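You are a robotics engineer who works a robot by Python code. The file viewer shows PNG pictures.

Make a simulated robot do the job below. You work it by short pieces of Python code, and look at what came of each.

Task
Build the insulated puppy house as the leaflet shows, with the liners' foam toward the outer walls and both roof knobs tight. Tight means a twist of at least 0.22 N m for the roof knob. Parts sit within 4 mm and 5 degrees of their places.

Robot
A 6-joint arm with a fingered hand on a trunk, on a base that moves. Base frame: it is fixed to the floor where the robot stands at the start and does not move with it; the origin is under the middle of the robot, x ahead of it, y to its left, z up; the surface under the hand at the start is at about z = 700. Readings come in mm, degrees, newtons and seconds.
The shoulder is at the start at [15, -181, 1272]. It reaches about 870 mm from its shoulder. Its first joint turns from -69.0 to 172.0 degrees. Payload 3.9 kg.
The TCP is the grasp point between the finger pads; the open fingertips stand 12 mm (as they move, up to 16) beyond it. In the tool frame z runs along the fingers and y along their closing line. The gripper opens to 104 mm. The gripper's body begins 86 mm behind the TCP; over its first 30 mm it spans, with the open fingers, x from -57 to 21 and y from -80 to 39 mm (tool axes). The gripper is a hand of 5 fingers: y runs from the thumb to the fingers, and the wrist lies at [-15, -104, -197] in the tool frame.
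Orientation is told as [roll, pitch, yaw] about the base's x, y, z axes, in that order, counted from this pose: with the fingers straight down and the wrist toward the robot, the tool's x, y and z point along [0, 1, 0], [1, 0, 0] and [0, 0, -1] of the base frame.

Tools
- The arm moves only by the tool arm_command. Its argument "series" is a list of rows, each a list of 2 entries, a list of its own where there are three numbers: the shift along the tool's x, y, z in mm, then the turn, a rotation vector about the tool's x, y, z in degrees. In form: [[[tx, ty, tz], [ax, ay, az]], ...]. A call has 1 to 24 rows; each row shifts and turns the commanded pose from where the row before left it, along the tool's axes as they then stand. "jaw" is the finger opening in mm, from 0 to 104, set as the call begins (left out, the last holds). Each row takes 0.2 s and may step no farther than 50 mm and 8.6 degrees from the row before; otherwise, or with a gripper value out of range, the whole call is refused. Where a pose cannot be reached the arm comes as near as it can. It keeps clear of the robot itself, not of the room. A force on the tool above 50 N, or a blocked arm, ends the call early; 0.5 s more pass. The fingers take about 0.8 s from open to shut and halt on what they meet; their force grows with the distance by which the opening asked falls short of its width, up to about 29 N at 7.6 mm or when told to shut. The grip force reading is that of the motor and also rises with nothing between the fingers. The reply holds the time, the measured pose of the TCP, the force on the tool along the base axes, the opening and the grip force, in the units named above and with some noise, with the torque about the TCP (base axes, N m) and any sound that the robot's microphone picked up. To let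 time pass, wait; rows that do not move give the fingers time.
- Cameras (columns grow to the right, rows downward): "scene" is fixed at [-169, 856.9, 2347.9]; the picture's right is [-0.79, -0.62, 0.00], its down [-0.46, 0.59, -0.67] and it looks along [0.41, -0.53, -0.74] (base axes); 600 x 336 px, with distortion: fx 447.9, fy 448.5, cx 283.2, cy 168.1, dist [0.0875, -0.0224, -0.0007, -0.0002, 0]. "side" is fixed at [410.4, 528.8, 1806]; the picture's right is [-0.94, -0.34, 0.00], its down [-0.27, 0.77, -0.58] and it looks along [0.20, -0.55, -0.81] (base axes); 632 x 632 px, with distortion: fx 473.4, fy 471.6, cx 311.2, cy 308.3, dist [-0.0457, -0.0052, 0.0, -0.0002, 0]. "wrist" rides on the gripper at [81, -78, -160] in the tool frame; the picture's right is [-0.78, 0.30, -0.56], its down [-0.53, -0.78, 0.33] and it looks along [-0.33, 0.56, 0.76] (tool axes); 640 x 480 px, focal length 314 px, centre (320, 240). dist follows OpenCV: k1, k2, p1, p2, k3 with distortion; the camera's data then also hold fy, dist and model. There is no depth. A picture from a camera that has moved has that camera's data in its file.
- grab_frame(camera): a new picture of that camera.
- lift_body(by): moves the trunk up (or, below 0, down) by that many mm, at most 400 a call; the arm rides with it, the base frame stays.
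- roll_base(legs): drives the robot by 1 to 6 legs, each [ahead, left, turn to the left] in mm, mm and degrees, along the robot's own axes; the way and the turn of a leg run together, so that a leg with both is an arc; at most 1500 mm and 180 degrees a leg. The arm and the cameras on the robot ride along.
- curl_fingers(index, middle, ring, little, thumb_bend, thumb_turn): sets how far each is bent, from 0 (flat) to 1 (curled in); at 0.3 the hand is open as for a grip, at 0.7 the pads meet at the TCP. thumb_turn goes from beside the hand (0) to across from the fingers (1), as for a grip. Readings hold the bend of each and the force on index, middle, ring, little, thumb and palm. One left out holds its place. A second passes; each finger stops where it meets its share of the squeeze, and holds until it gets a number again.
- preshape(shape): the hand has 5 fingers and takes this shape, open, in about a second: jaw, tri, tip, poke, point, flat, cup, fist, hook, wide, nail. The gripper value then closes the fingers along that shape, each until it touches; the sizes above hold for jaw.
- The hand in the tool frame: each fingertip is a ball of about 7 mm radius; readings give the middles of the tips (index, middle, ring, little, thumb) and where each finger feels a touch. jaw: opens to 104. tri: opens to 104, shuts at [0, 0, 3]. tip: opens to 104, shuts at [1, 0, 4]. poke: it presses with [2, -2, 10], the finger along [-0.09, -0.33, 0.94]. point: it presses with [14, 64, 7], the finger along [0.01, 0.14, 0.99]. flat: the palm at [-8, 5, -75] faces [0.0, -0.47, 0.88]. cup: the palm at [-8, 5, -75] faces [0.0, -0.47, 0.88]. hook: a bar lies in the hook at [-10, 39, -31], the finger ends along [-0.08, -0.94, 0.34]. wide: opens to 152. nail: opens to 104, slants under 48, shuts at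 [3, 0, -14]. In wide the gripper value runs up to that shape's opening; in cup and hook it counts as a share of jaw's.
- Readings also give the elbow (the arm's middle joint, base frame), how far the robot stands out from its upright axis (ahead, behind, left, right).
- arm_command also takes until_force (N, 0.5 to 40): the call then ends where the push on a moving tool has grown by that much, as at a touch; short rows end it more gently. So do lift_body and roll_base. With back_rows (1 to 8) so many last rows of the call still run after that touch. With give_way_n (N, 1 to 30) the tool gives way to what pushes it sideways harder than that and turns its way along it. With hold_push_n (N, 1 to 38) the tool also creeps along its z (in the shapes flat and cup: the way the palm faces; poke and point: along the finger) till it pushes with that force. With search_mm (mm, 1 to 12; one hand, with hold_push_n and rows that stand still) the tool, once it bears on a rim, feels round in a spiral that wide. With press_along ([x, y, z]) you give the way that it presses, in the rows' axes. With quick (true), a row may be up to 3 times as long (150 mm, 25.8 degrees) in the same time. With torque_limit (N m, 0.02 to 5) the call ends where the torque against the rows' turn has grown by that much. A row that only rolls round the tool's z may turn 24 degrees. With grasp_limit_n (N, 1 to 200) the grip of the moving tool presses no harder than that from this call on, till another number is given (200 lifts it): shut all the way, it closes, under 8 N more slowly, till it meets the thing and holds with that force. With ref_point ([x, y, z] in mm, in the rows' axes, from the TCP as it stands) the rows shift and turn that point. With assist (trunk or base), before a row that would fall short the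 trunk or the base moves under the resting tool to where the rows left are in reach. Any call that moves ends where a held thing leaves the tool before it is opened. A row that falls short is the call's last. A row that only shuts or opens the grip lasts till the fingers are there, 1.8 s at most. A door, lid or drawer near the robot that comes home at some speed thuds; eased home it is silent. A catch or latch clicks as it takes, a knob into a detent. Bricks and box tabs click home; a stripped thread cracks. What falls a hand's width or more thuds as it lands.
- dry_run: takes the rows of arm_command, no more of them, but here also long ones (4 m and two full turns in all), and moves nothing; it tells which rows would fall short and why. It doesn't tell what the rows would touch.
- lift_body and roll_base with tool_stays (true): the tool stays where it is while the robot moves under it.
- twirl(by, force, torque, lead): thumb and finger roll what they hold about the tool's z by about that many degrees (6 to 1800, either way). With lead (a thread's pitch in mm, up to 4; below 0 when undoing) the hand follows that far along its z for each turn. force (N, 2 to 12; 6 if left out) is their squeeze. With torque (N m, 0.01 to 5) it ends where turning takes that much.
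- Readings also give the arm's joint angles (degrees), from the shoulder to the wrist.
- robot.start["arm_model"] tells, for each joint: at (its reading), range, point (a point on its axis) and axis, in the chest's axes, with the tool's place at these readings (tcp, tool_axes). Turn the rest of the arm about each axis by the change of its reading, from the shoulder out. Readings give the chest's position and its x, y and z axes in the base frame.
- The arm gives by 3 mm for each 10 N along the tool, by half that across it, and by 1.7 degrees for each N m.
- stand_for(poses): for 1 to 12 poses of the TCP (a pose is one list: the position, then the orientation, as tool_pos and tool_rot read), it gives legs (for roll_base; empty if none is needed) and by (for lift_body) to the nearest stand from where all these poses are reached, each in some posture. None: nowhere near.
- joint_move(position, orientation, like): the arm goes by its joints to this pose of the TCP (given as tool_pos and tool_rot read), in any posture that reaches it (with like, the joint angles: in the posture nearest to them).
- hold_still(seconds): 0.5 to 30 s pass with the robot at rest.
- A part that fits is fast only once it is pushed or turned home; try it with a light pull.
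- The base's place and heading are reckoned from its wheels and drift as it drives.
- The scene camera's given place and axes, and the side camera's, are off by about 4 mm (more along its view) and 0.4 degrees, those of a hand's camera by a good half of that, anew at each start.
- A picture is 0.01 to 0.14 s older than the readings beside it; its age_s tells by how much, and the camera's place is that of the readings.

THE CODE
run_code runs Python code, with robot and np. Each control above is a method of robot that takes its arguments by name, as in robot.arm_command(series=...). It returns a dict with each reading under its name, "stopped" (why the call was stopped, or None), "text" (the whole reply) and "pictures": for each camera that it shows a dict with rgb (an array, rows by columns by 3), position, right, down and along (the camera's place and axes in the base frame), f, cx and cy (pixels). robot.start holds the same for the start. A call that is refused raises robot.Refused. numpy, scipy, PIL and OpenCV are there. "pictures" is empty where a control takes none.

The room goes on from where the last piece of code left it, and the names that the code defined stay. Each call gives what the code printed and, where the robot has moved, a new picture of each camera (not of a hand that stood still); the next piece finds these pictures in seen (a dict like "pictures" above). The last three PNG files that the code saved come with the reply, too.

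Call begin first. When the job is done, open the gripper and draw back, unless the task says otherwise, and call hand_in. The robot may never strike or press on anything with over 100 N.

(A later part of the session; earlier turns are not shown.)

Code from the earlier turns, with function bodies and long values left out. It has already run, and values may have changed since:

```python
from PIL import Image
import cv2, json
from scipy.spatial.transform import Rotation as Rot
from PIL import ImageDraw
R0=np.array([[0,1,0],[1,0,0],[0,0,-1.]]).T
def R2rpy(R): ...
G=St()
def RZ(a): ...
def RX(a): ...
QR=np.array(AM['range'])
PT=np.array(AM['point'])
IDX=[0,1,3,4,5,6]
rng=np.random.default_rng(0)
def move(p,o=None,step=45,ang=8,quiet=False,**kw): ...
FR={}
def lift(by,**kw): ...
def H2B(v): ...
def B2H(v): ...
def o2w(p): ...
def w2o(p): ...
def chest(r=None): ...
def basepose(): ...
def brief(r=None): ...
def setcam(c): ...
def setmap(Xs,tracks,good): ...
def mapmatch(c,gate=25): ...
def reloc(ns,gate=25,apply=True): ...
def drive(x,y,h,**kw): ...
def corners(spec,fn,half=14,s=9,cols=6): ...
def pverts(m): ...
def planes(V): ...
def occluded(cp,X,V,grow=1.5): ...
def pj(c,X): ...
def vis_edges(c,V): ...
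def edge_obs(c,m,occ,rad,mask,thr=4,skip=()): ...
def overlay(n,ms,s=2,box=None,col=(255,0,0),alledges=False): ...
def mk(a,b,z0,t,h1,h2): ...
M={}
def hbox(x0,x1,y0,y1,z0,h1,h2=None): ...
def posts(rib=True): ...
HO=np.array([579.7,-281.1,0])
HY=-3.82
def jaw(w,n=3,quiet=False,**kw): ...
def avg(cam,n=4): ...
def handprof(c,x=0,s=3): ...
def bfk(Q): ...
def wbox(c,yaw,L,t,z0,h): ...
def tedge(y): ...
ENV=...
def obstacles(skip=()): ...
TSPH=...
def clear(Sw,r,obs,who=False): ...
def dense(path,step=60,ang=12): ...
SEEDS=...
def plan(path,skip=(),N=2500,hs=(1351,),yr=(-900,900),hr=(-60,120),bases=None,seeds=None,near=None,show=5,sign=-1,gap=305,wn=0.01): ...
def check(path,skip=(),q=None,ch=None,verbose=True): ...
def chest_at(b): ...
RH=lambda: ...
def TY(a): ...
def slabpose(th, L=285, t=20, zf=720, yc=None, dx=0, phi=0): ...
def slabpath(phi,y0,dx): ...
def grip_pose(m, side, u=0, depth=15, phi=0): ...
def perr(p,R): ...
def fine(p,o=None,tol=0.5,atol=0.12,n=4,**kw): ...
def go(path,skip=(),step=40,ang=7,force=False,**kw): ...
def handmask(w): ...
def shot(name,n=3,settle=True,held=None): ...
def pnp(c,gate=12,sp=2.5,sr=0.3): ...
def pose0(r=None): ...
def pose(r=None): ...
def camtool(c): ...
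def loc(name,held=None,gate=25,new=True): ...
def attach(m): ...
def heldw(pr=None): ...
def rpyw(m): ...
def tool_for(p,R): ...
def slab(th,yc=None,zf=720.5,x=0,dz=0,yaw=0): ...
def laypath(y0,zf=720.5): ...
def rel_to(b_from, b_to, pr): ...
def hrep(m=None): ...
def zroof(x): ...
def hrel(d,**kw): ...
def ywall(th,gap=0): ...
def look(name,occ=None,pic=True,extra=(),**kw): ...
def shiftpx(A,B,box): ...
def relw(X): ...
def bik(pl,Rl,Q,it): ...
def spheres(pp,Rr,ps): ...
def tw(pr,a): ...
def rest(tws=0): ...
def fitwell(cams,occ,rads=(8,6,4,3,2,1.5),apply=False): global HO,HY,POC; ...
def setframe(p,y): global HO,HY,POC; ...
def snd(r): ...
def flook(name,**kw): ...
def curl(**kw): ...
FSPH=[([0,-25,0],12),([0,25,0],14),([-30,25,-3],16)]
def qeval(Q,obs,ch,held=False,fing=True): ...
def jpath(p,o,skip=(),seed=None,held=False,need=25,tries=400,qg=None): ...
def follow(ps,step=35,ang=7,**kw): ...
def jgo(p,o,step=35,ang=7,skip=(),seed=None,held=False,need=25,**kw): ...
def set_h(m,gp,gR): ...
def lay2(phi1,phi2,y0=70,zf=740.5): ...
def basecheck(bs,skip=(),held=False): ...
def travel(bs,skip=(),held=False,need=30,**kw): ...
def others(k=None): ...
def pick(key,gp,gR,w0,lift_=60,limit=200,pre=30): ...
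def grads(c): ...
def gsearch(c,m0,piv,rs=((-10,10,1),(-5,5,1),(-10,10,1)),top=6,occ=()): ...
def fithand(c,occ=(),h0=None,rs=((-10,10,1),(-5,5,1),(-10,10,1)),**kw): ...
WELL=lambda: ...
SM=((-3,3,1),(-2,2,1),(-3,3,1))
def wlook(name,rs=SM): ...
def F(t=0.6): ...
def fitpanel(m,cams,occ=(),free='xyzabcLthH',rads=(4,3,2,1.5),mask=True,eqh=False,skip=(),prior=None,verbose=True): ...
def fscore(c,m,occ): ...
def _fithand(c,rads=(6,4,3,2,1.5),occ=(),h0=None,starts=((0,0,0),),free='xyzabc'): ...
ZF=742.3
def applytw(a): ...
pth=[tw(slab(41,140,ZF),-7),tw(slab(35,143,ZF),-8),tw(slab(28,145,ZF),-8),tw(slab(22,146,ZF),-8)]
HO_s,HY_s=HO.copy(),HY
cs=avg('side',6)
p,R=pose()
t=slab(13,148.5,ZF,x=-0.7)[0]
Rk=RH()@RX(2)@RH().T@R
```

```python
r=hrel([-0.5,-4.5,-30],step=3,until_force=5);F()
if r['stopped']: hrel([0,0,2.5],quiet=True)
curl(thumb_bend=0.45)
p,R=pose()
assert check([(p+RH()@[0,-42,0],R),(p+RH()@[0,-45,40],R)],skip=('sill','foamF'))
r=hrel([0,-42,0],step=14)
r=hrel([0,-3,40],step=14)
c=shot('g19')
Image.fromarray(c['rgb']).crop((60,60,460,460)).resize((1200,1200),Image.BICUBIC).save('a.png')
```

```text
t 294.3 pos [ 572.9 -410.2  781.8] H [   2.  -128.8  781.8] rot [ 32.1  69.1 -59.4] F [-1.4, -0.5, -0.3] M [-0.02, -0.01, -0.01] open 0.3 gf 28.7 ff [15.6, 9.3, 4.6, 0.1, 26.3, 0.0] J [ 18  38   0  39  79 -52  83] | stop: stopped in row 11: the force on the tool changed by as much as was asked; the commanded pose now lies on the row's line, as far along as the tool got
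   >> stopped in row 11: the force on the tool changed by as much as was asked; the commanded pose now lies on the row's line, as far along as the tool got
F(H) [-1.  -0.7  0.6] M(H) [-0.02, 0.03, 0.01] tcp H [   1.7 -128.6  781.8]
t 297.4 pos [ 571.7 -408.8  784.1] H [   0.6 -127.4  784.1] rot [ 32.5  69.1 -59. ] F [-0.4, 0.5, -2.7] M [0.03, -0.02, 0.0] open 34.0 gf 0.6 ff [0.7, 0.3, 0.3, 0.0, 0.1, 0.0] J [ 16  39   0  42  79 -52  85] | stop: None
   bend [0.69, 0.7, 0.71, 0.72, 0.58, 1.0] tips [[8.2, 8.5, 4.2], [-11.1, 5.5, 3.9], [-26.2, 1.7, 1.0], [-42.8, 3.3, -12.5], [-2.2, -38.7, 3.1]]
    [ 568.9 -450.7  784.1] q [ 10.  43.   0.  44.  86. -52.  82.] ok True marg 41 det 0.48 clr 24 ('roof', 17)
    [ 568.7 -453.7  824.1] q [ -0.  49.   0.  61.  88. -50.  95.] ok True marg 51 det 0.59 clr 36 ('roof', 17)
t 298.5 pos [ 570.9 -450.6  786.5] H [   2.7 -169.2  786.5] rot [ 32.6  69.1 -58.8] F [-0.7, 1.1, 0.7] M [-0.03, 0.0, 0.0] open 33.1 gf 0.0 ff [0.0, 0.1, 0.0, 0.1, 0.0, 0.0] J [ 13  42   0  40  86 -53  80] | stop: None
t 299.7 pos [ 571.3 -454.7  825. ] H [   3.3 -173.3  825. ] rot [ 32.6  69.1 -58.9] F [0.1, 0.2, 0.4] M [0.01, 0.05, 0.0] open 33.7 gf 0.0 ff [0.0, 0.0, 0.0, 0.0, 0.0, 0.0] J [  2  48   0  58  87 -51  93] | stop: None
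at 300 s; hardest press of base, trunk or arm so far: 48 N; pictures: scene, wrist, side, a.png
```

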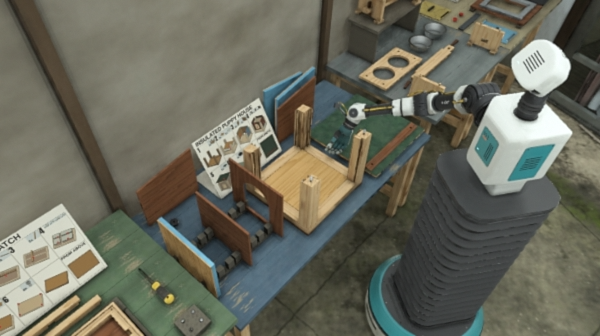

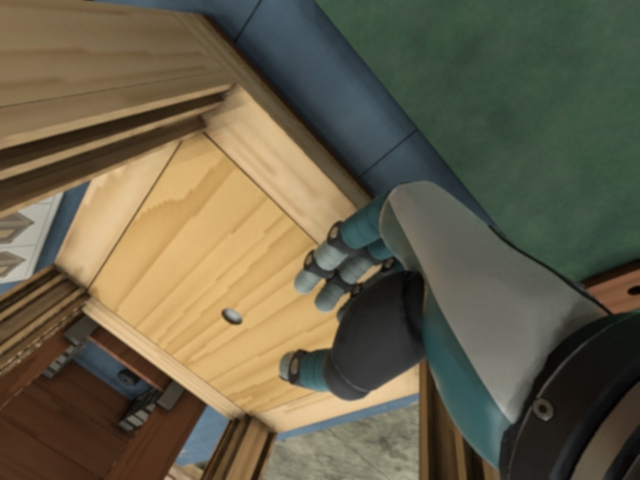

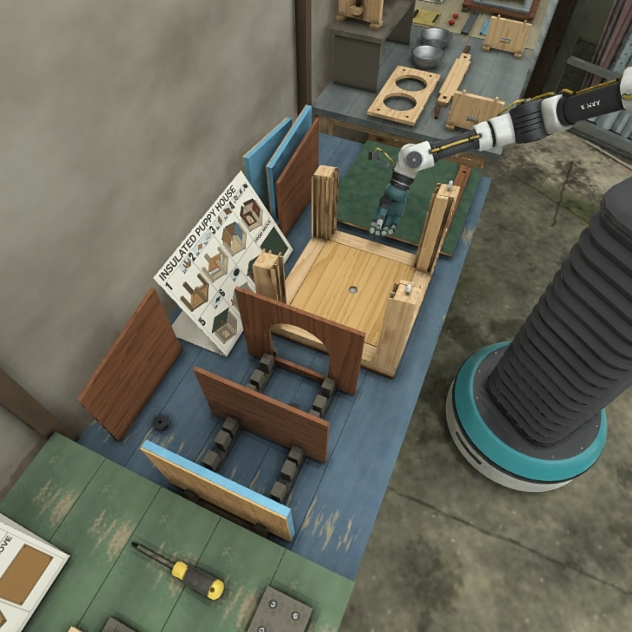

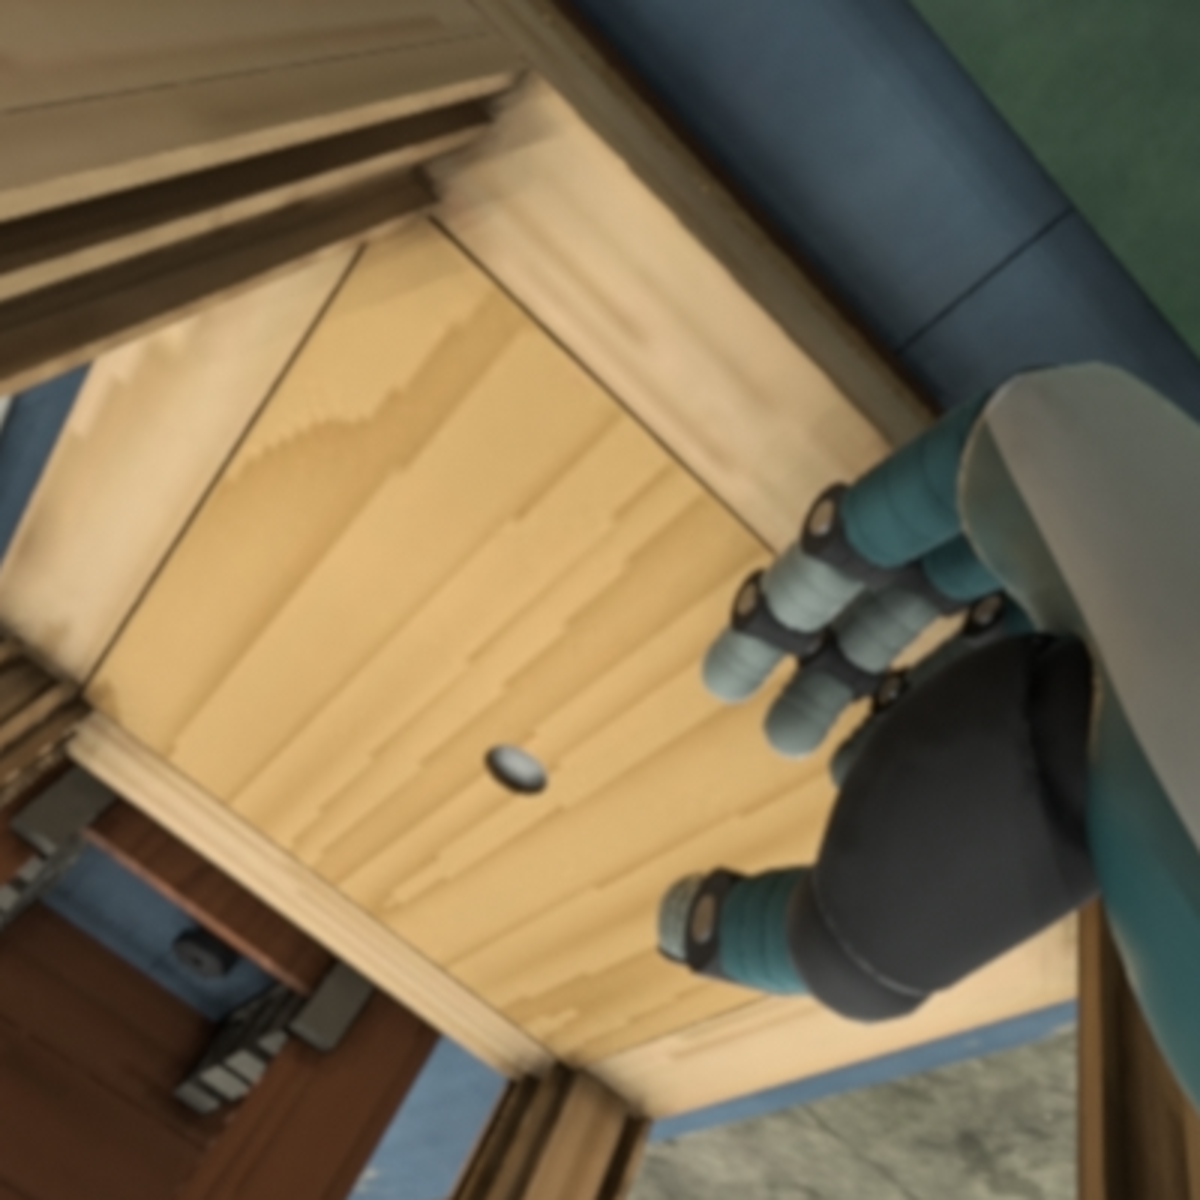

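```python
M['foamF']=hbox(-140,140,-150,150,720,746.5);G.skip=();G.pin=None
jgo(H2B([20,-60,1130]),RZ(HY)@RZ(-20)@R0@TY(12),need=30)
G.dp=np.zeros(3);G.dR=np.eye(3)
jaw(50,3,quiet=True)
c=loc('h0')
overlay('h0',posts(False),1.6).save('a.png')
for k in ('l3','l2','bR','bL'):
    side=1 if M[k]['R'][0,1]>0 else -1
    gp,gR=grip_pose(M[k],side,0,16,0);print(k,gp,R2rpy(gR))
    o=R2rpy(RZ(-G.D[2])@gR)
    r=robot.stand_for(poses=[[*map(float,w2o(gp)),*map(float,o)]]);print(r['text'])
print(basepose(),G.r['stands out'])
```

```text
jpath n 31 clr 32 det 0.62 marg 10 goal q [  32.   30.    0.   97.   -2. -105.   65.]
t 305.7 pos [ 595.7 -342.9 1129.6] H [  20.2  -60.1 1129.6] rot [ 11.9  -0.2 -23.6] F [0.3, 0.1, 0.2] M [-0.02, -0.01, 0.0] open 33.7 gf 0.1 ff [0.0, 0.0, 0.1, 0.0, 0.1, 0.0] J [  32   31    0   96   -2 -104   65] | stop: None
reloc n 305 inl 293 med 0.26 shift at cam [-0.8 -0. ] yaw -0.08
D [-10.59, -40.35, -6.15] base [-110.  -408.    49.5]
pnp n 307 med 0.25 dp [0.5 1.3 0.5] dr [-0.11, 0.07, -0.08]
tool corr [-1.   0.1  1. ] [-0.05, 0.14, -0.04]
l3 [ 950.7 -597.   940.3] [ 0.  1. -5.]
legs: [[0.0, -300.0, 0.0]]
by: -400.0
l2 [ 894.9 -624.3  939.8] [-0.   0.2 -4.3]
legs: [[0.0, -300.0, 0.0]]
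by: -400.0
bR [ 845.8 -567.1  939.5] [-0.   0.3 -4.2]
legs: [[0.0, -225.0, 0.0]]
by: -400.0
bL [977.  177.2 940. ] [-0.   0.4 -4.6]
legs: [[600.0, 150.0, 0.0]]
by: -400.0
[-110.  -408.    49.5] [536.0, 306.0, 294.0, 560.0]
at 308 s; hardest press of base, trunk or arm so far: 48 N; pictures: scene, wrist, side, a.png
```

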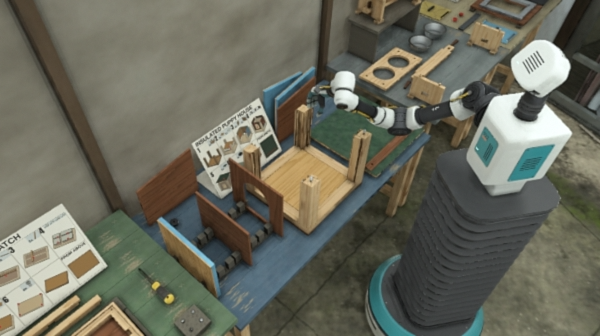

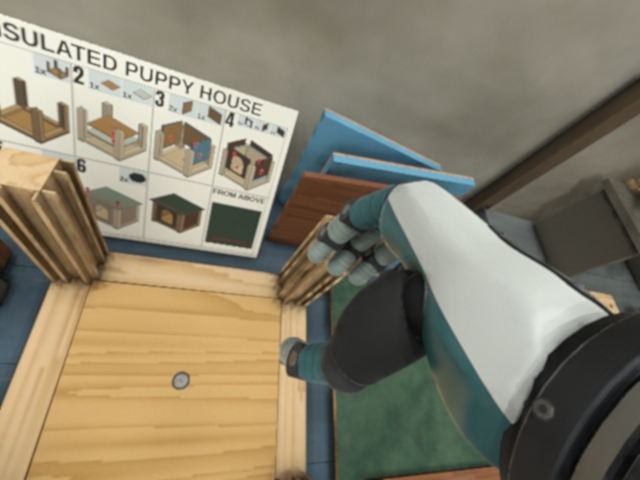

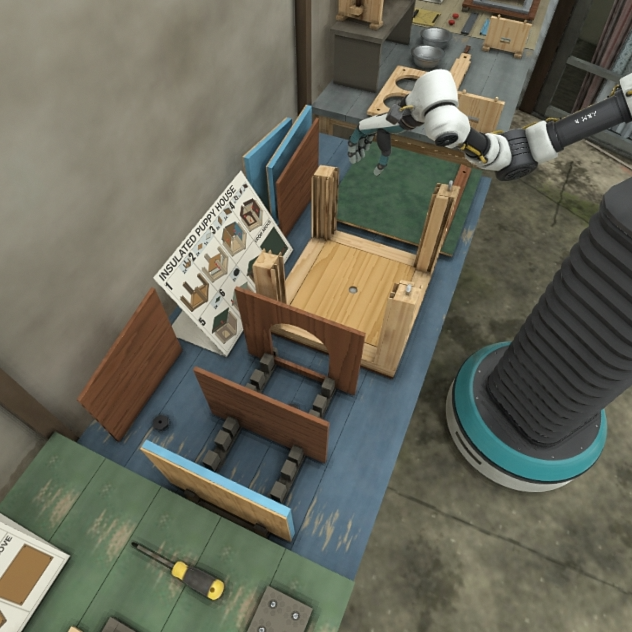

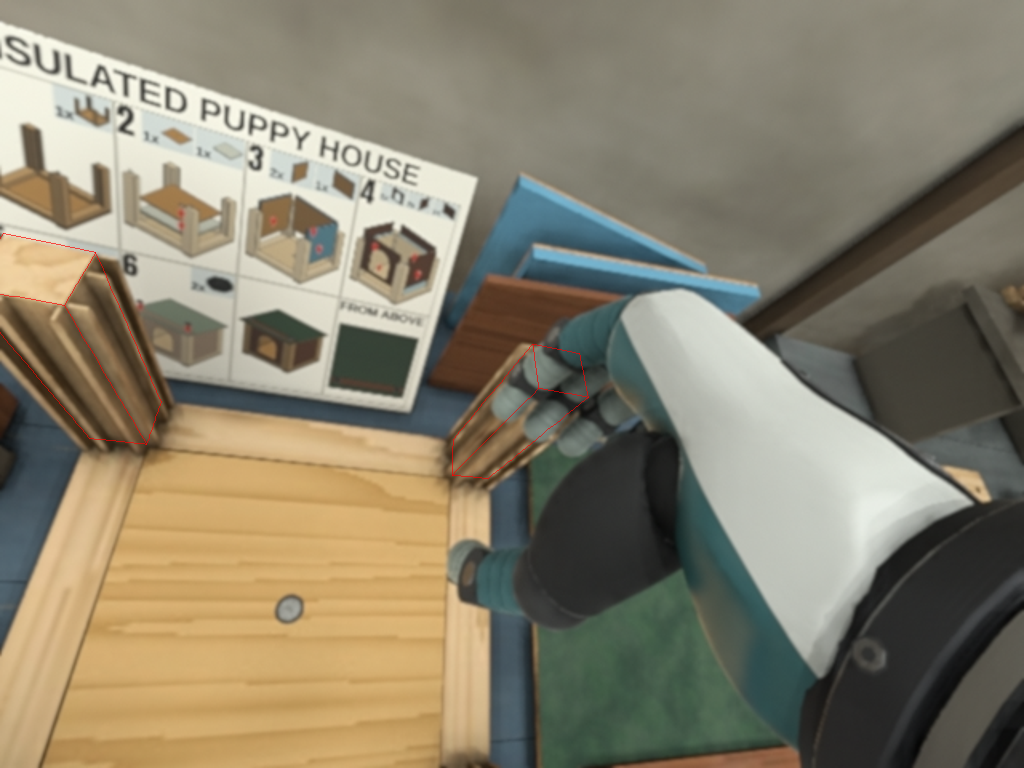

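```python
print(M.keys()); print(ENV.keys() if hasattr(ENV,'keys') else len(ENV))
brief()
```

```text
dict_keys(['br', 'door', 'lin', 'bL', 'bR', 'l2', 'l3', 'foamF'])
dict_keys(['table', 'green', 'grey', 'wall', 'leaf', 'sill', 'roof', 'rack', 'post0', 'post1', 'post2', 'post3', 'stud-1', 'stud1'])
t 307.6 pos [ 594.6 -343.1 1129.7] H [  19.2  -60.3 1129.7] rot [ 11.8  -0.2 -23.9] F [-0.2, 0.0, -0.6] M [0.01, 0.0, 0.0] open 49.8 gf 0.2 ff [0.1, 0.1, 0.1, 0.0, 0.0, 0.0] J [  32   31    0   96   -2 -104   65] | stop: None
at 308 s; hardest press of base, trunk or arm so far: 48 N; pictures: none, as the robot has not moved
```

```python
cs=avg('side',3);cc=avg('scene',3)
Image.fromarray(cv2.resize(cs['rgb'],None,fx=1.8,fy=1.8,interpolation=cv2.INTER_CUBIC)).save('a.png')
Image.fromarray(cv2.resize(cc['rgb'],None,fx=2,fy=2,interpolation=cv2.INTER_CUBIC)).save('b.png')
print({k:v for k,v in G.r.items() if k not in('pictures','text')})
```

```text
{'stopped': None, 'time_s': 307.6, 'tool_pos': [635.2, -236.1, 1128.7], 'tool_rot': [11.9, -0.3, -17.7], 'wrist_force': [-0.2, 0.0, -0.6], 'mean force': [-0.39, -0.3, 0.13], 'moment': [0.01, 0.0, 0.0], 'opening': 49.8, 'grasp_force': 0.2, 'shape': 'jaw', 'bend': [0.51, 0.51, 0.5, 0.51, 0.5, 1.0], 'finger forces': [0.1, 0.1, 0.1, 0.0, 0.0, 0.0], 'fingertips': [[6.0, 31.7, 4.3], [-10.4, 31.7, 4.0], [-26.7, 34.0, 0.0], [-41.9, 34.9, -12.2], [-0.8, -33.1, 2.4]], 'joint angles': [32.3, 30.7, 0.0, 96.4, -1.9, -104.1, 65.2], 'elbow': [335.2, -425.6, 1127.5], 'trunk travel left (down, up)': [-455.0, 2.0], 'robot x, y, heading': [-59.4, -376.2, 55.7], 'stands out': [536.0, 306.0, 294.0, 560.0], 'chest position': [-70.2, -405.6, 1351.3], 'chest axes': [[0.567, 0.8237, -0.0011], [-0.8237, 0.567, 0.0034], [0.0034, -0.001, 1.0]], 'hardest press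 of base, trunk or arm so far': '48 N', 'stops so far': 1}
at 308 s; hardest press of base, trunk or arm so far: 48 N; pictures: a.png, b.png
```

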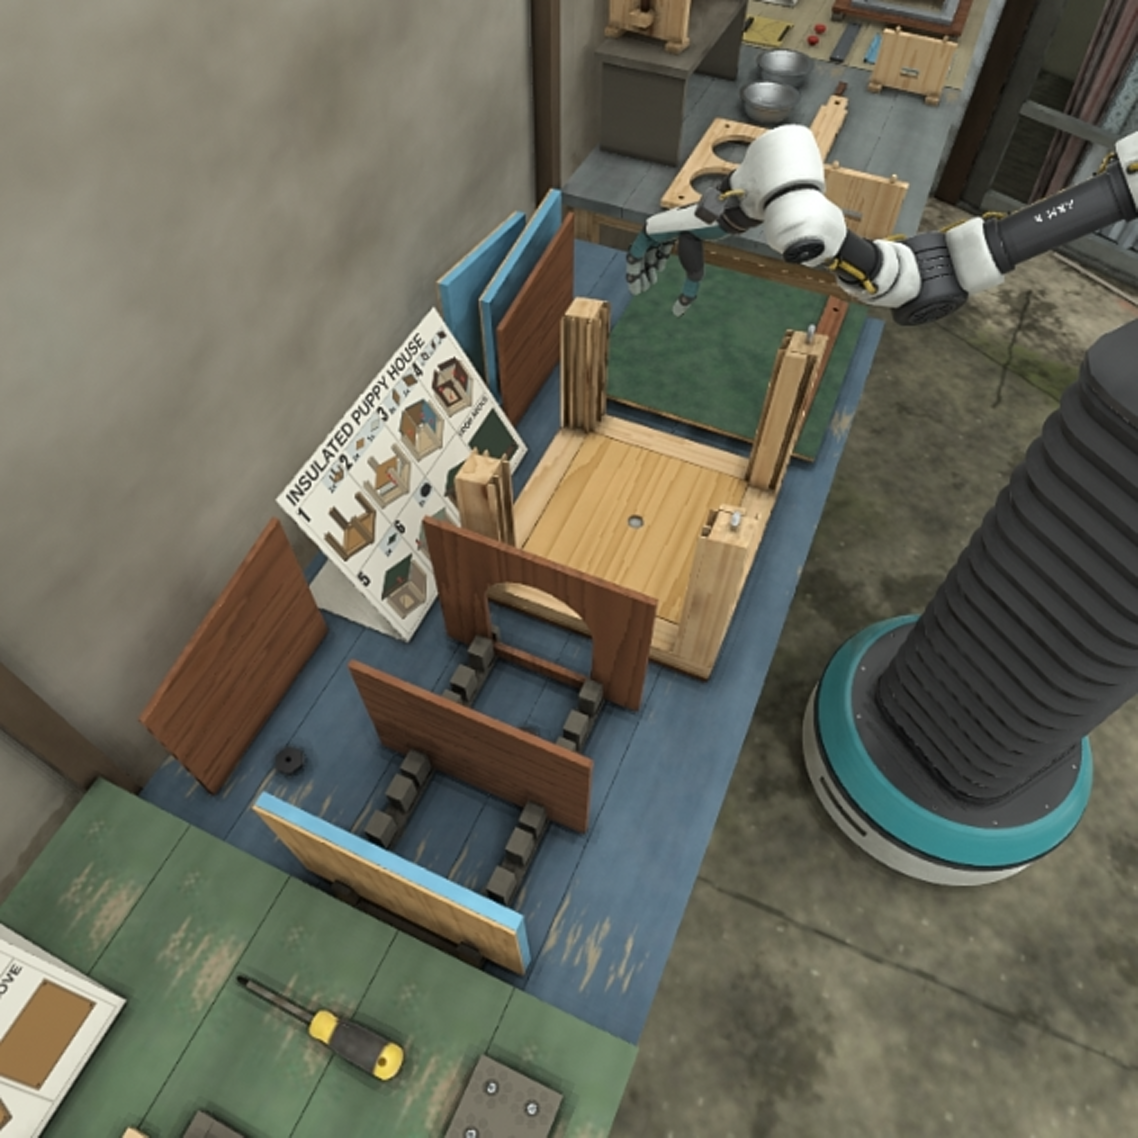

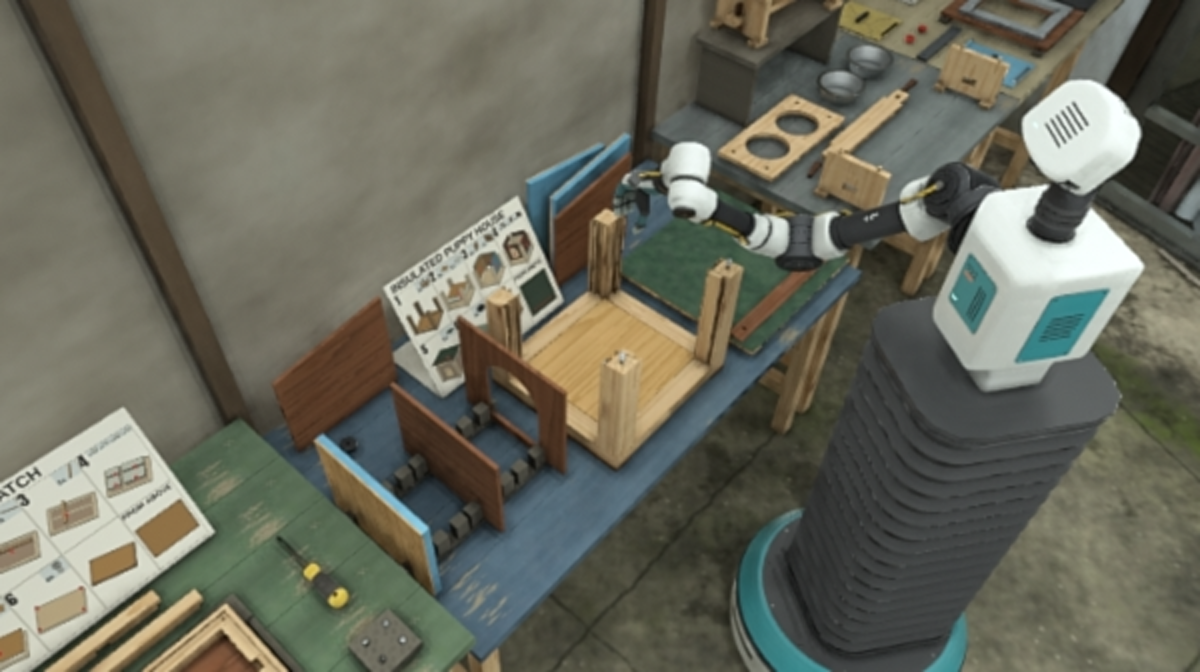

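```python
travel([(-480,-408,49.5)])
TR=[]
def rectr():
    b=basepose();c=chest();Rb=RZ(b[2])
    pl=Rb.T@(c[0]-[b[0],b[1],0]);Rl=Rb.T@c[1]
    e=Rot.from_matrix(Rl).as_euler('xyz',degrees=True)
    TR.append(np.r_[G.r['trunk travel left (down, up)'],pl,e]);print('TR',TR[-1],G.r['stands out'])
rectr()
for k in range(4):
    r=lift(-75,tool_stays=True);rectr()
    if r['stopped']: break
```

```text
basecheck (53, array([-110. , -408. ,   49.5]))
t 310.9 pos [ 228.  -339.8 1128.6] H [-346.9  -81.4 1128.6] rot [ 11.9  -0.2 -22.8] F [-0.2, -0.7, -0.1] M [0.0, -0.03, 0.01] open 49.8 gf 0.0 ff [0.1, 0.1, 0.1, 0.0, 0.0, 0.1] J [  32   31    0   96   -2 -104   65] | stop: None
base [-476.7 -421.    50.3]
TR [-455.     2.   -26.9   -4.6 1352.1    0.2    0.1    0.1] [537.0, 321.0, 287.0, 561.0]
t 312.8 pos [ 227.4 -339.8 1129.4] H [-347.5  -81.4 1129.4] rot [ 11.9  -0.2 -22.8] F [0.0, 0.4, 0.3] M [-0.03, 0.01, -0.01] open 49.8 gf 0.0 ff [0.1, 0.0, 0.0, 0.0, 0.1, 0.0] J [  43   31    0   97   -2 -113   60] | stop: None
chest [-429.9, -450.6, 1278.9] [[0.5504, 0.8347, -0.0169], [-0.8348, 0.5505, 0.0033], [0.0121, 0.0123, 0.9999]] [-380.0, 77.0]
TR [-380.    77.   -22.5   -6.  1278.9    0.2    1.     0.1] [536.0, 321.0, 287.0, 560.0]
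t 314.0 pos [ 227.7 -339.6 1129.7] H [-347.2  -81.2 1129.7] rot [ 11.9  -0.2 -22.8] F [-1.0, -0.4, -0.5] M [-0.01, 0.0, -0.04] open 49.8 gf 0.1 ff [0.0, 0.1, 0.0, 0.0, 0.0, 0.1] J [  47   31    0   97   -3 -116   57] | stop: None
   >> out of reach, approached as far as the arm can: row 1
chest [-429.0, -448.2, 1252.8] [[0.5502, 0.8345, -0.0295], [-0.8348, 0.5505, 0.0034], [0.019, 0.0228, 0.9996]] [-357.0, 100.0]
TR [-357.   100.   -20.    -5.5 1252.8    0.2    1.7    0.1] [537.0, 321.0, 287.0, 560.0]
t 314.6 pos [ 228.7 -339.5 1129.2] H [-346.2  -81.  1129.2] rot [ 11.8  -0.2 -22.8] F [-0.3, 0.1, -0.1] M [0.01, 0.03, 0.03] open 49.8 gf 0.1 ff [0.1, 0.1, 0.1, 0.0, 0.1, 0.0] J [  47   31    0   96   -3 -115   57] | stop: None
   >> out of reach, approached as far as the arm can: row 1
chest [-429.1, -448.2, 1252.9] [[0.5502, 0.8345, -0.0294], [-0.8348, 0.5505, 0.0034], [0.019, 0.0227, 0.9996]] [-354.0, 103.0]
TR [-354.   103.   -20.1   -5.4 1252.9    0.2    1.7    0.1] [538.0, 321.0, 287.0, 561.0]
t 315.3 pos [ 228.6 -339.8 1129.2] H [-346.3  -81.3 1129.2] rot [ 11.9  -0.2 -22.8] F [0.9, 0.4, 0.2] M [0.01, -0.01, -0.01] open 49.8 gf 0.1 ff [0.1, 0.1, 0.0, 0.0, 0.0, 0.1] J [  48   31    0   96   -4 -116   57] | stop: None
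   >> out of reach, approached as far as the arm can: row 1
chest [-427.2, -447.9, 1248.9] [[0.5502, 0.8345, -0.0318], [-0.8348, 0.5505, 0.0034], [0.0203, 0.0246, 0.9995]] [-351.0, 106.0]
TR [-351.   106.   -18.8   -6.8 1248.9    0.2    1.8    0.1] [538.0, 321.0, 287.0, 561.0]
at 315 s; hardest press of base, trunk or arm so far: 48 N; pictures: scene, wrist, side
```

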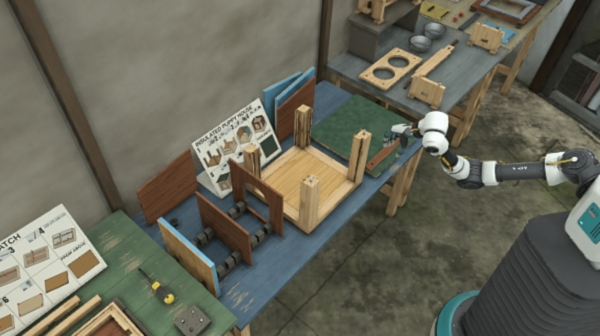

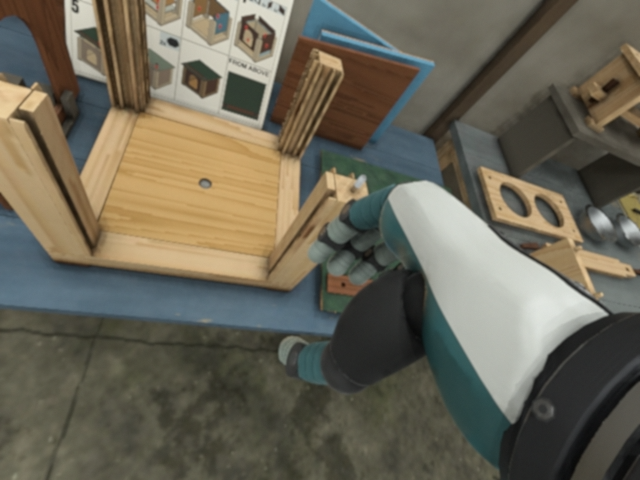

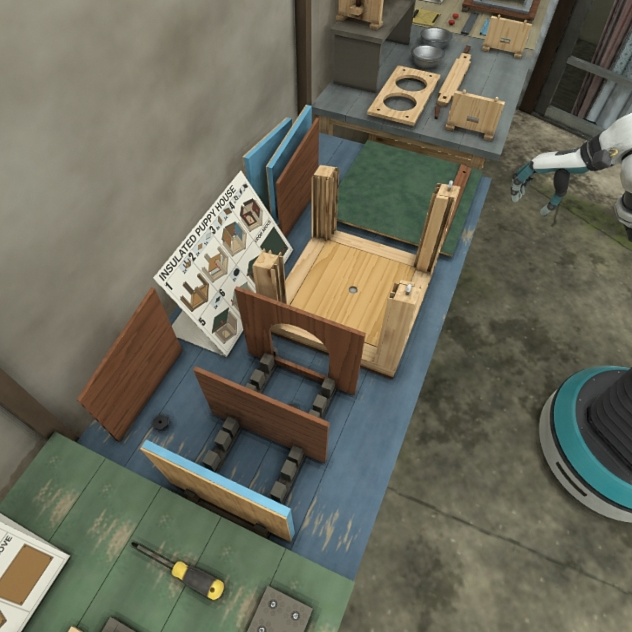

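```python
p,R=pose()
go([(p+[-80,0,-60],R)])
for k in range(5):
    r=lift(-70);rectr()
    if r['stopped']: break
```

```text
[ 148.6 -339.8 1069.2] q [  32.   27.    0.  116.   -7. -115.   64.] ok False marg 0 det 0.55 clr 160 ('post0', 17)
Traceback (most recent call last):
  File "code101", line 2, in <module>
    go([(p+[-80,0,-60],R)])
    ~~^^^^^^^^^^^^^^^^^^^^^
  File "code35", line 18, in go
    if not check(path,skip) and not force: raise RuntimeError('path check failed')
                                           ^^^^^^^^^^^^^^^^^^^^^^^^^^^^^^^^^^^^^^^
RuntimeError: path check failed
at 315 s; hardest press of base, trunk or arm so far: 48 N; pictures: none, as the robot has not moved
```

```python
b=basepose()
p,R=pose()
go([(p+[0,0,-50],R)],force=True)
travel([(b[0]-95,b[1],b[2])])
for k in range(5):
    r=lift(-70);rectr()
    if r['stopped']: break
```

```text
[ 228.6 -339.8 1079.2] q [  40.   32.    0.  100.   -1. -112.   62.] ok True marg 1 det 0.79 clr 130 ('post0', 17)
t 316.2 pos [ 228.7 -339.3 1078.4] H [-346.2  -80.8 1078.4] rot [ 11.9  -0.2 -22.7] F [-1.0, -0.4, 0.2] M [-0.03, 0.01, 0.01] open 49.8 gf 0.0 ff [0.0, 0.0, 0.0, 0.0, 0.0, 0.0] J [  40   32    0   98   -1 -111   62] | stop: None
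basecheck (124, array([-476.6, -421.1,   50.3]))
t 318.1 pos [ 133.3 -341.  1078. ] H [-441.3  -88.8 1078. ] rot [ 12.   -0.5 -22.7] F [-1.1, -0.3, 0.8] M [-0.01, 0.0, 0.03] open 49.8 gf 0.0 ff [0.0, 0.1, 0.0, 0.0, 0.1, 0.0] J [  40   32    0   98   -2 -110   62] | stop: None
base [-571.4 -416.4   50.4]
t 319.6 pos [ 131.1 -340.  1009.8] H [-443.5  -88.  1009.8] rot [ 11.9  -0.6 -22.7] F [0.9, 0.2, 0.2] M [0.01, 0.01, -0.04] open 49.8 gf 0.1 ff [0.0, 0.1, 0.0, 0.0, 0.0, 0.0] J [  41   34    0  102    1 -113   64] | stop: None
chest [-516.7, -447.3, 1179.3] [[0.5476, 0.8327, -0.0815], [-0.8354, 0.5497, 0.0033], [0.0475, 0.0663, 0.9967]] [-283.0, 174.0]
TR [-283.   174.   -10.9   -7.8 1179.3    0.2    4.7    0.1] [537.0, 326.0, 284.0, 561.0]
t 321.0 pos [ 131.7 -339.9  939.6] H [-442.9  -87.9  939.6] rot [ 12.   -0.6 -22.7] F [-0.3, 0.1, 0.6] M [0.01, 0.01, -0.01] open 49.8 gf 0.0 ff [0.0, 0.0, 0.1, 0.1, 0.0, 0.0] J [  42   38    0  107    6 -115   67] | stop: None
chest [-505.9, -430.6, 1108.5] [[0.5426, 0.8254, -0.1558], [-0.8353, 0.5497, 0.0033], [0.0884, 0.1284, 0.9878]] [-213.0, 244.0]
TR [-213.   244.     9.    -7.6 1108.5    0.2    9.     0.1] [537.0, 326.0, 284.0, 561.0]
t 322.5 pos [ 135.1 -336.9  836.5] H [-439.8  -84.6  836.5] rot [  8.7   0.6 -22.7] F [0.2, -1.0, -0.4] M [-0.01, -0.02, 0.02] open 49.8 gf 0.0 ff [0.1, 0.0, 0.0, 0.0, 0.0, 0.0] J [  42   42    0  110   10 -116   70] | stop: None
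chest [-490.8, -407.6, 1032.3] [[0.5308, 0.8081, -0.2554], [-0.8353, 0.5497, 0.0034], [0.1431, 0.2116, 0.9668]] [-143.0, 314.0]
TR [-143.   314.    36.5   -7.6 1032.3    0.2   14.8    0.1] [543.0, 326.0, 284.0, 562.0]
t 323.9 pos [ 139.3 -335.1  708.9] H [-435.7  -82.6  708.9] rot [  3.3   2.  -22.4] F [0.3, 0.0, 0.0] M [-0.01, 0.02, 0.01] open 49.8 gf 0.0 ff [0.0, 0.0, 0.1, 0.0, 0.1, 0.1] J [  42   44    0  112   13 -116   72] | stop: None
chest [-475.0, -380.8, 950.3] [[0.5086, 0.7752, -0.3747], [-0.8353, 0.5497, 0.0034], [0.2086, 0.3113, 0.9271]] [-73.0, 384.0]
TR [-73.  384.   67.6  -6.  950.3   0.2  22.    0.1] [550.0, 326.0, 284.0, 563.0]
t 325.4 pos [ 139.  -334.6  640.1] H [-436.   -82.1  640.1] rot [  3.3   1.9 -22.5] F [0.1, -0.2, -0.5] M [-0.01, -0.03, -0.01] open 49.8 gf 0.0 ff [0.1, 0.1, 0.0, 0.1, 0.0, 0.0] J [  38   65    0  123   35 -112   92] | stop: None
chest [-453.9, -351.3, 862.0] [[0.4712, 0.7196, -0.51], [-0.8354, 0.5496, 0.0036], [0.2829, 0.4244, 0.8602]] [-3.0, 454.0]
TR [ -3.  454.  103.8  -7.4 862.    0.2  30.7   0.2] [551.0, 326.0, 284.0, 563.0]
at 325 s; hardest press of base, trunk or arm so far: 48 N; pictures: scene, wrist, side
```

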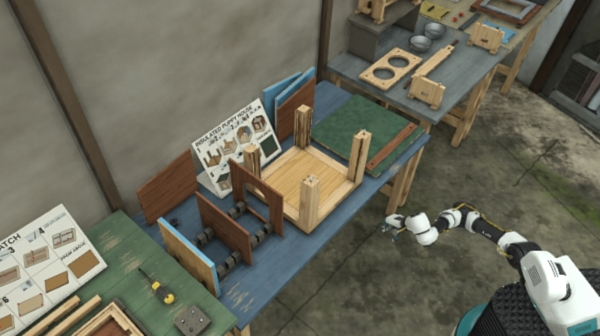

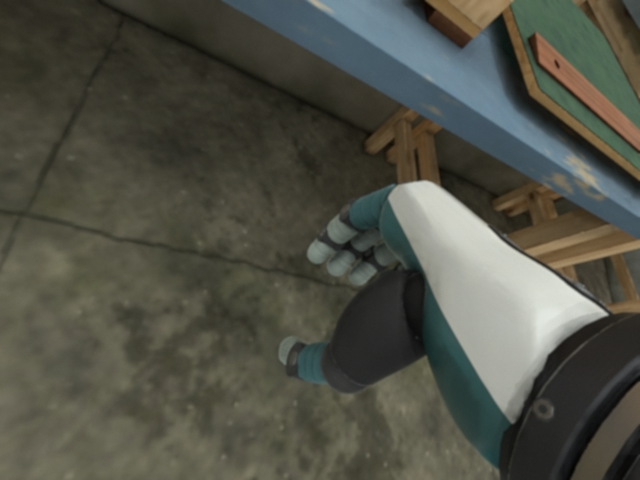

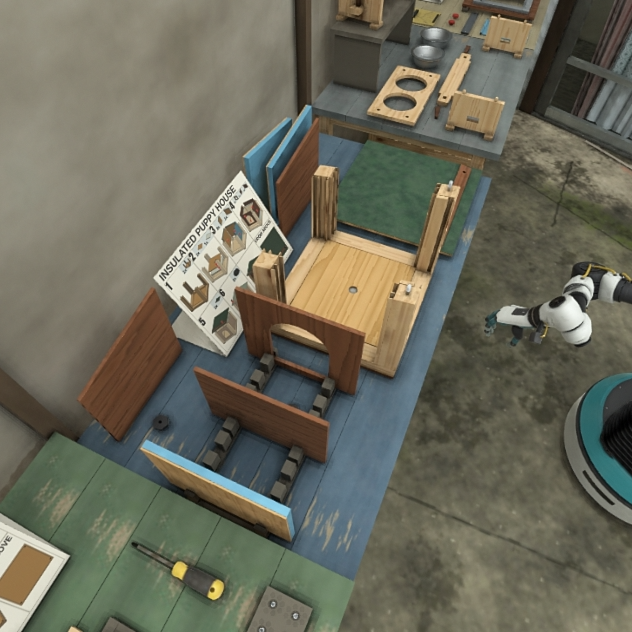

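```python
lift(220);lift(220)
TRa=np.array(TR);TRa=TRa[np.argsort(TRa[:,4])]
TZ=np.array([862,950.3,1032.3,1108.5,1179.3,1252.8,1278.9,1352.1]);TX=np.array([103.8,67.6,36.5,9,-10.9,-20,-22.5,-28]);TP=np.array([30.7,22,14.8,9,4.7,1.7,1,0.1]);TT=np.array([454,384,314,244,174,100,77,2])
def chests(B):
    B=np.atleast_2d(np.array(B,float));Rb=Rot.from_euler('z',B[:,2:3],degrees=True).as_matrix()
    off=np.c_[np.interp(B[:,3],TZ,TX),np.full(len(B),-6.),np.zeros(len(B))]
    cp=np.einsum('nij,nj->ni',Rb,off)+np.c_[B[:,:2],B[:,3]]
    return cp,Rb@Rot.from_euler('y',np.interp(B[:,3],TZ,TP)[:,None],degrees=True).as_matrix()
def chest_at(b):
    cp,R=chests([b]);return cp[0],R[0]
def plan(path,skip=(),N=2500,hs=(1351,),yr=(-900,900),hr=(-60,120),bases=None,seeds=None,near=None,show=5,sign=-1,gap=305,wn=0.01,gw=500,wg=0):
    pts=dense(path);obs=obstacles(skip)
    if bases is None:
        y=rng.uniform(*yr,N);B=np.c_[tedge(y)-gap-rng.uniform(0,1,N)**2*gw,y,rng.uniform(*hr,N),rng.choice(hs,N)]
    else: B=np.array(bases,float)
    seeds=SEEDS if seeds is None else np.array(seeds,float)
    cp,Rb=chests(B)
    sh=cp+Rb@PT[1];k=np.ones(len(B),bool)
    for p,R in pts: k&=np.linalg.norm(p+R@[-15,-104,-197]-sh,axis=1)<680
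    B,Rb,cp=[np.repeat(a[k],len(seeds),0) for a in (B,Rb,cp)];Q=np.tile(seeds,(k.sum(),1))
    mm=np.full(len(B),99.);md=mm.copy();mc=mm*10;Q0=None
    for i,(p,R) in enumerate(pts):
        if len(B)==0: print('none at',i,'of',len(pts),p);return []
        pl=np.einsum('nji,nj->ni',Rb,p-cp);Rl=Rb.transpose(0,2,1)@R
        Q,e,dt,pp,Rr,ps=bik(pl,Rl,Q,18 if i==0 else 4)
        if i==0:Q0=Q.copy()
        mm=np.minimum(mm,np.minimum(Q-QR[:,0],QR[:,1]-Q)[:,IDX].min(1));md=np.minimum(md,dt*sign)
        S,r=spheres(pp,Rr,ps);mc=np.minimum(mc,clear(np.einsum('nij,nkj->nki',Rb,S)+cp[:,None],r,obs))
        k=(e<4e-3)&(md>0.1)&(mm>1)&(mc>-5)
        B,Rb,cp,Q,Q0,mm,md,mc=[a[k] for a in (B,Rb,cp,Q,Q0,mm,md,mc)]
    if len(B)==0: print('none at end');return []
    sc=np.minimum(np.minimum(mm,25),np.minimum(md*50,mc*0.8))+0.1*(np.minimum(mm,40)+np.minimum(md*40,40)+np.minimum(mc,60)*.5)
    gp_=tedge(B[:,1])-B[:,0];sc+=wg*gp_
    if near is not None: sc-=wn*(np.linalg.norm(B[:,:2]-near[:2],axis=1)+4*np.abs(B[:,2]-near[2]))
    out=[]
    for i in np.argsort(-sc):
        if any(np.abs(B[i]-o[0]).max()<1 and np.abs(Q0[i]-o[1]).max()<5 for o in out): continue
        out.append((B[i],Q0[i],Q[i]))
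        print(' base',B[i].round(0),'gap %.0f marg %.0f det %.2f clr %.0f'%(gp_[i],mm[i],md[i],mc[i]),'q0',Q0[i].round(0),'q1',Q[i].round(0))
        if len(out)>=show:break
    return out
for k in ['l3','l2','bR','bL']:
    m=M[k];print(k,m['p'],Rot.from_matrix(m['R']).as_euler('xyz',degrees=True).round(1),m['d'])
    side=1 if m['R'][0,1]>0 else -1
    gp,gR=grip_pose(m,side,0,15,0);print(gp,R2rpy(gR))
    plan([(gp+[0,0,40],gR),(gp,gR)],skip=(k,),N=12000,hs=(950,1030,1100,1180,1250,1351),yr=(gp[1]-450,gp[1]+450),hr=(-20,130),gap=150,gw=170,wg=1,show=4)
print(TSPH,FSPH)
```

```text
t 328.8 pos [ 138.9 -333.6  855.2] H [-436.1  -81.   855.2] rot [  3.3   1.9 -22.5] F [-0.5, 0.4, -0.4] M [0.02, -0.03, 0.0] open 49.8 gf 0.1 ff [0.1, 0.0, 0.0, 0.1, 0.1, 0.0] J [  38   31    0   95   -3 -108   61] | stop: None
chest [-506.7, -431.5, 1116.7] [[0.5432, 0.8265, -0.1476], [-0.8354, 0.5496, 0.0034], [0.0839, 0.1214, 0.989]] [-223.0, 234.0]
t 332.1 pos [ 139.2 -333.9 1075.7] H [-435.9  -81.4 1075.7] rot [  3.4   2.  -22.5] F [0.0, -0.3, 0.2] M [-0.02, 0.01, 0.03] open 49.8 gf 0.1 ff [0.1, 0.0, 0.1, 0.0, 0.1, 0.0] J [  36   26    0   84   -8 -102   59] | stop: None
chest [-528.3, -464.6, 1340.1] [[0.5497, 0.8354, -0.0024], [-0.8354, 0.5497, 0.0034], [0.0041, 0.0001, 1.0]] [-443.0, 14.0]
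l3 [ 946.4 -596.6  700. ] [ -1.   0. -95.] [281.8  20.9 275.1 237.6]
[ 950.7 -597.   941.3] [ 0.  1. -5.]
 base [  26. -610.   62. 1100.] gap 260 marg 16 det 0.15 clr -2 q0 [ 98.  52.   0.  18.  -8. -72.  15.] q1 [ 83.  54.   0.  29.   3. -74.  18.]
 base [  30. -580.   63. 1180.] gap 258 marg 26 det 0.22 clr -2 q0 [ 70.  57.   0.  28.  10. -69.  20.] q1 [ 63.  57.   0.  28.  14. -65.  22.]
 base [  36. -556.   66. 1250.] gap 254 marg 27 det 0.16 clr -2 q0 [ 41.  64.   0.  37.  29. -63.  28.] q1 [ 43.  61.   0.  29.  26. -57.  26.]
 base [  30. -669.   73. 1180.] gap 252 marg 29 det 0.20 clr -2 q0 [ 63.  63.   0.  31.  13. -71.  27.] q1 [ 56.  63.   0.  31.  17. -67.  30.]
l2 [ 894.  -624.3  700. ] [ -0.2  -0.  -94.3] [281.6  22.1 236.5 275.2]
[ 894.9 -624.3  940.8] [-0.   0.2 -4.3]
 base [ -28. -565.   66. 1180.] gap 318 marg 36 det 0.19 clr 11 q0 [ 52.  68.   0.  38.  27. -70.  21.] q1 [ 44.  67.   0.  38.  32. -65.  24.]
 base [ -23. -635.   58. 1100.] gap 308 marg 26 det 0.38 clr 11 q0 [ 90.  48.   0.  28.  -3. -76.  16.] q1 [ 80.  50.   0.  34.   4. -76.  19.]
 base [ -17. -579.   60. 1180.] gap 306 marg 37 det 0.36 clr 11 q0 [ 61.  57.   0.  39.  16. -72.  21.] q1 [ 55.  57.   0.  39.  19. -68.  23.]
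 base [ -21. -623.   52. 1030.] gap 306 marg 20 det 0.34 clr 11 q0 [110.  42.   0.  22. -12. -79.  12.] q1 [ 97.  44.   0.  34.  -3. -82.  14.]
bR [ 844.6 -567.   700. ] [ -0.3  -0.  -94.2] [280.3  10.7 236.7 274.4]
[ 845.9 -567.1  940.5] [-0.   0.3 -4.2]
 base [ -15. -360.   46. 1180.] gap 320 marg 38 det 0.48 clr 10 q0 [ 48.  60.   0.  56.  31. -77.  18.] q1 [ 42.  60.   0.  56.  33. -71.  21.]
 base [ -23. -479.   32.  950.] gap 319 marg 18 det 0.85 clr 10 q0 [119.  24.   0.  35. -10. -95.   7.] q1 [109.  26.   0.  46.  -5. -97.   9.]
 base [ -39. -701.   73. 1030.] gap 319 marg 20 det 0.28 clr 10 q0 [ 87.  63.   0.  49.   4. -95.  23.] q1 [ 66.  70.   0.  58.  21. -94.  34.]
 base [ -22. -485.   25. 1030.] gap 318 marg 22 det 0.54 clr 10 q0 [108.  15.   0.  24. -10. -80.  13.] q1 [ 99.  15.   0.  34.  -7. -82.  13.]
bL [975.4 177.3 700. ] [ 0.4  0.  85.4] [281.8   9.2 275.9 236.1]
[977.  177.2 941. ] [-0.   0.4 -4.6]
 base [  61.  266.   53. 1100.] gap 289 marg 26 det 0.33 clr 30 q0 [ 91.  51.   0.  28.   2. -76.   9.] q1 [ 79.  53.   0.  35.   9. -75.  13.]
 base [  61.  277.   59. 1100.] gap 290 marg 33 det 0.29 clr 22 q0 [ 82.  61.   0.  35.  11. -79.  10.] q1 [ 66.  64.   0.  42.  22. -77.  16.]
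 base [  60.  120.   65. 1100.] gap 280 marg 31 det 0.38 clr 30 q0 [ 85.  55.   0.  33.   0. -79.  20.] q1 [ 73.  57.   0.  39.   9. -78.  24.]
 base [  52.  115.   70. 1100.] gap 287 marg 27 det 0.25 clr 30 q0 [ 87.  60.   0.  29.   0. -77.  19.] q1 [ 72.  63.   0.  36.  12. -76.  24.]
[([-15, -104, -197], 48), ([-15, -71, -153], 40), ([-15, -35, -115], 38), ([-17, 5, -92], 36), ([81, -78, -160], 28), ([50, -105, -180], 35), ([-15, 30, -45], 26), ([0, -33, -60], 16)] [([0, -25, 0], 12), ([0, 25, 0], 14), ([-30, 25, -3], 16)]
at 332 s; hardest press of base, trunk or arm so far: 48 N; pictures: scene, wrist, side
```

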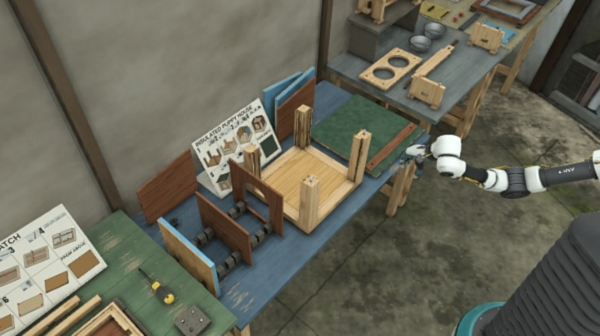

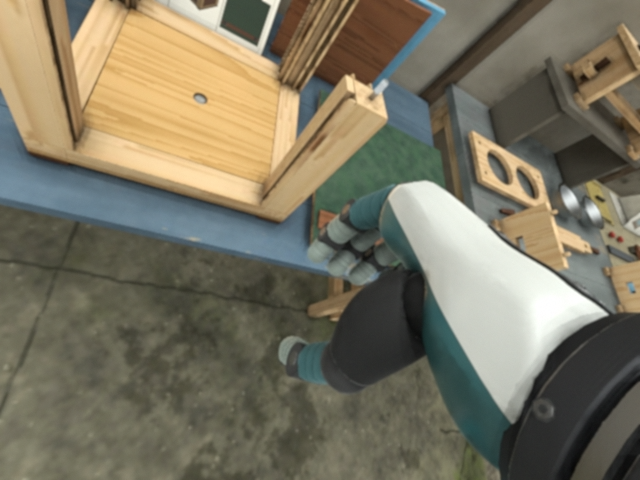

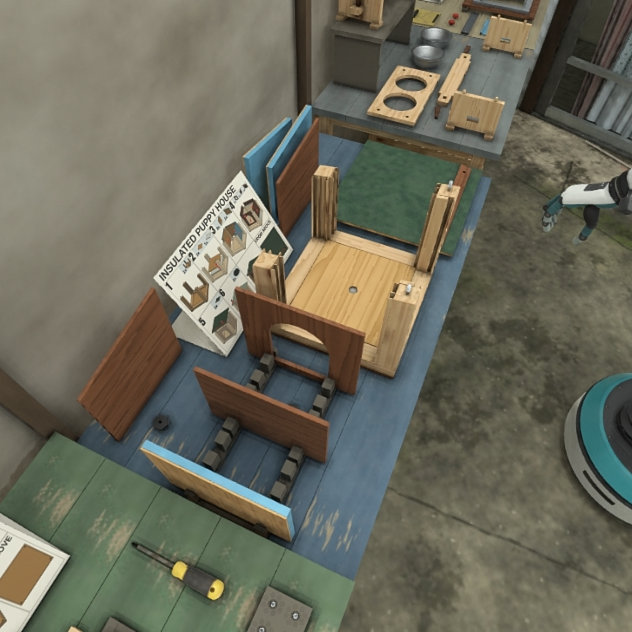

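```python
print([k for k in FR if 'dist' in FR[k]])
for k in FR:
    if 'dist' in FR[k]: print(k,FR[k]['position'],FR[k]['along'])
print(cs['position'],cc['position'])
def ring(c,im,s,b,z,a,bb,rr,col,cx=0):
    t=np.radians(np.arange(0,361,3));P=np.c_[np.sign(np.cos(t))*(a-rr)+rr*np.cos(t)+cx,np.sign(np.sin(t))*(bb-rr)+rr*np.sin(t),np.zeros(len(t))]
    X=P@RZ(b[2]).T+[b[0],b[1],z];ImageDraw.Draw(im).line([tuple(x) for x in (pj(c,X)+.5)*s],fill=col)
b=(-110,-408,49.5)
ims=[]
for c,s,box in((cs,3,(420,140,632,520)),(cc,4,(340,30,600,336))):
    im=Image.fromarray((255*(c['rgb']/255.)**0.65).astype(np.uint8)).resize((c['rgb'].shape[1]*s,c['rgb'].shape[0]*s),Image.BICUBIC)
    ring(c,im,s,b,100,290,290,290,(255,0,0))
    for z in(300,700,1000): ring(c,im,s,b,z,200,200,200,(0,255,0) if z==700 else (255,255,0))
    ims.append(im.crop([x*s for x in box]))
ims[0].save('a.png');ims[1].save('b.png')
```

```text
['side', 'scene']
side [ 410.4  528.8 1806. ] [ 0.2 -0.5 -0.8]
scene [-169.   856.9 2347.9] [ 0.4 -0.5 -0.7]
[ 410.4  528.8 1806. ] [-169.   856.9 2347.9]
at 332 s; hardest press of base, trunk or arm so far: 48 N; pictures: a.png, b.png
```

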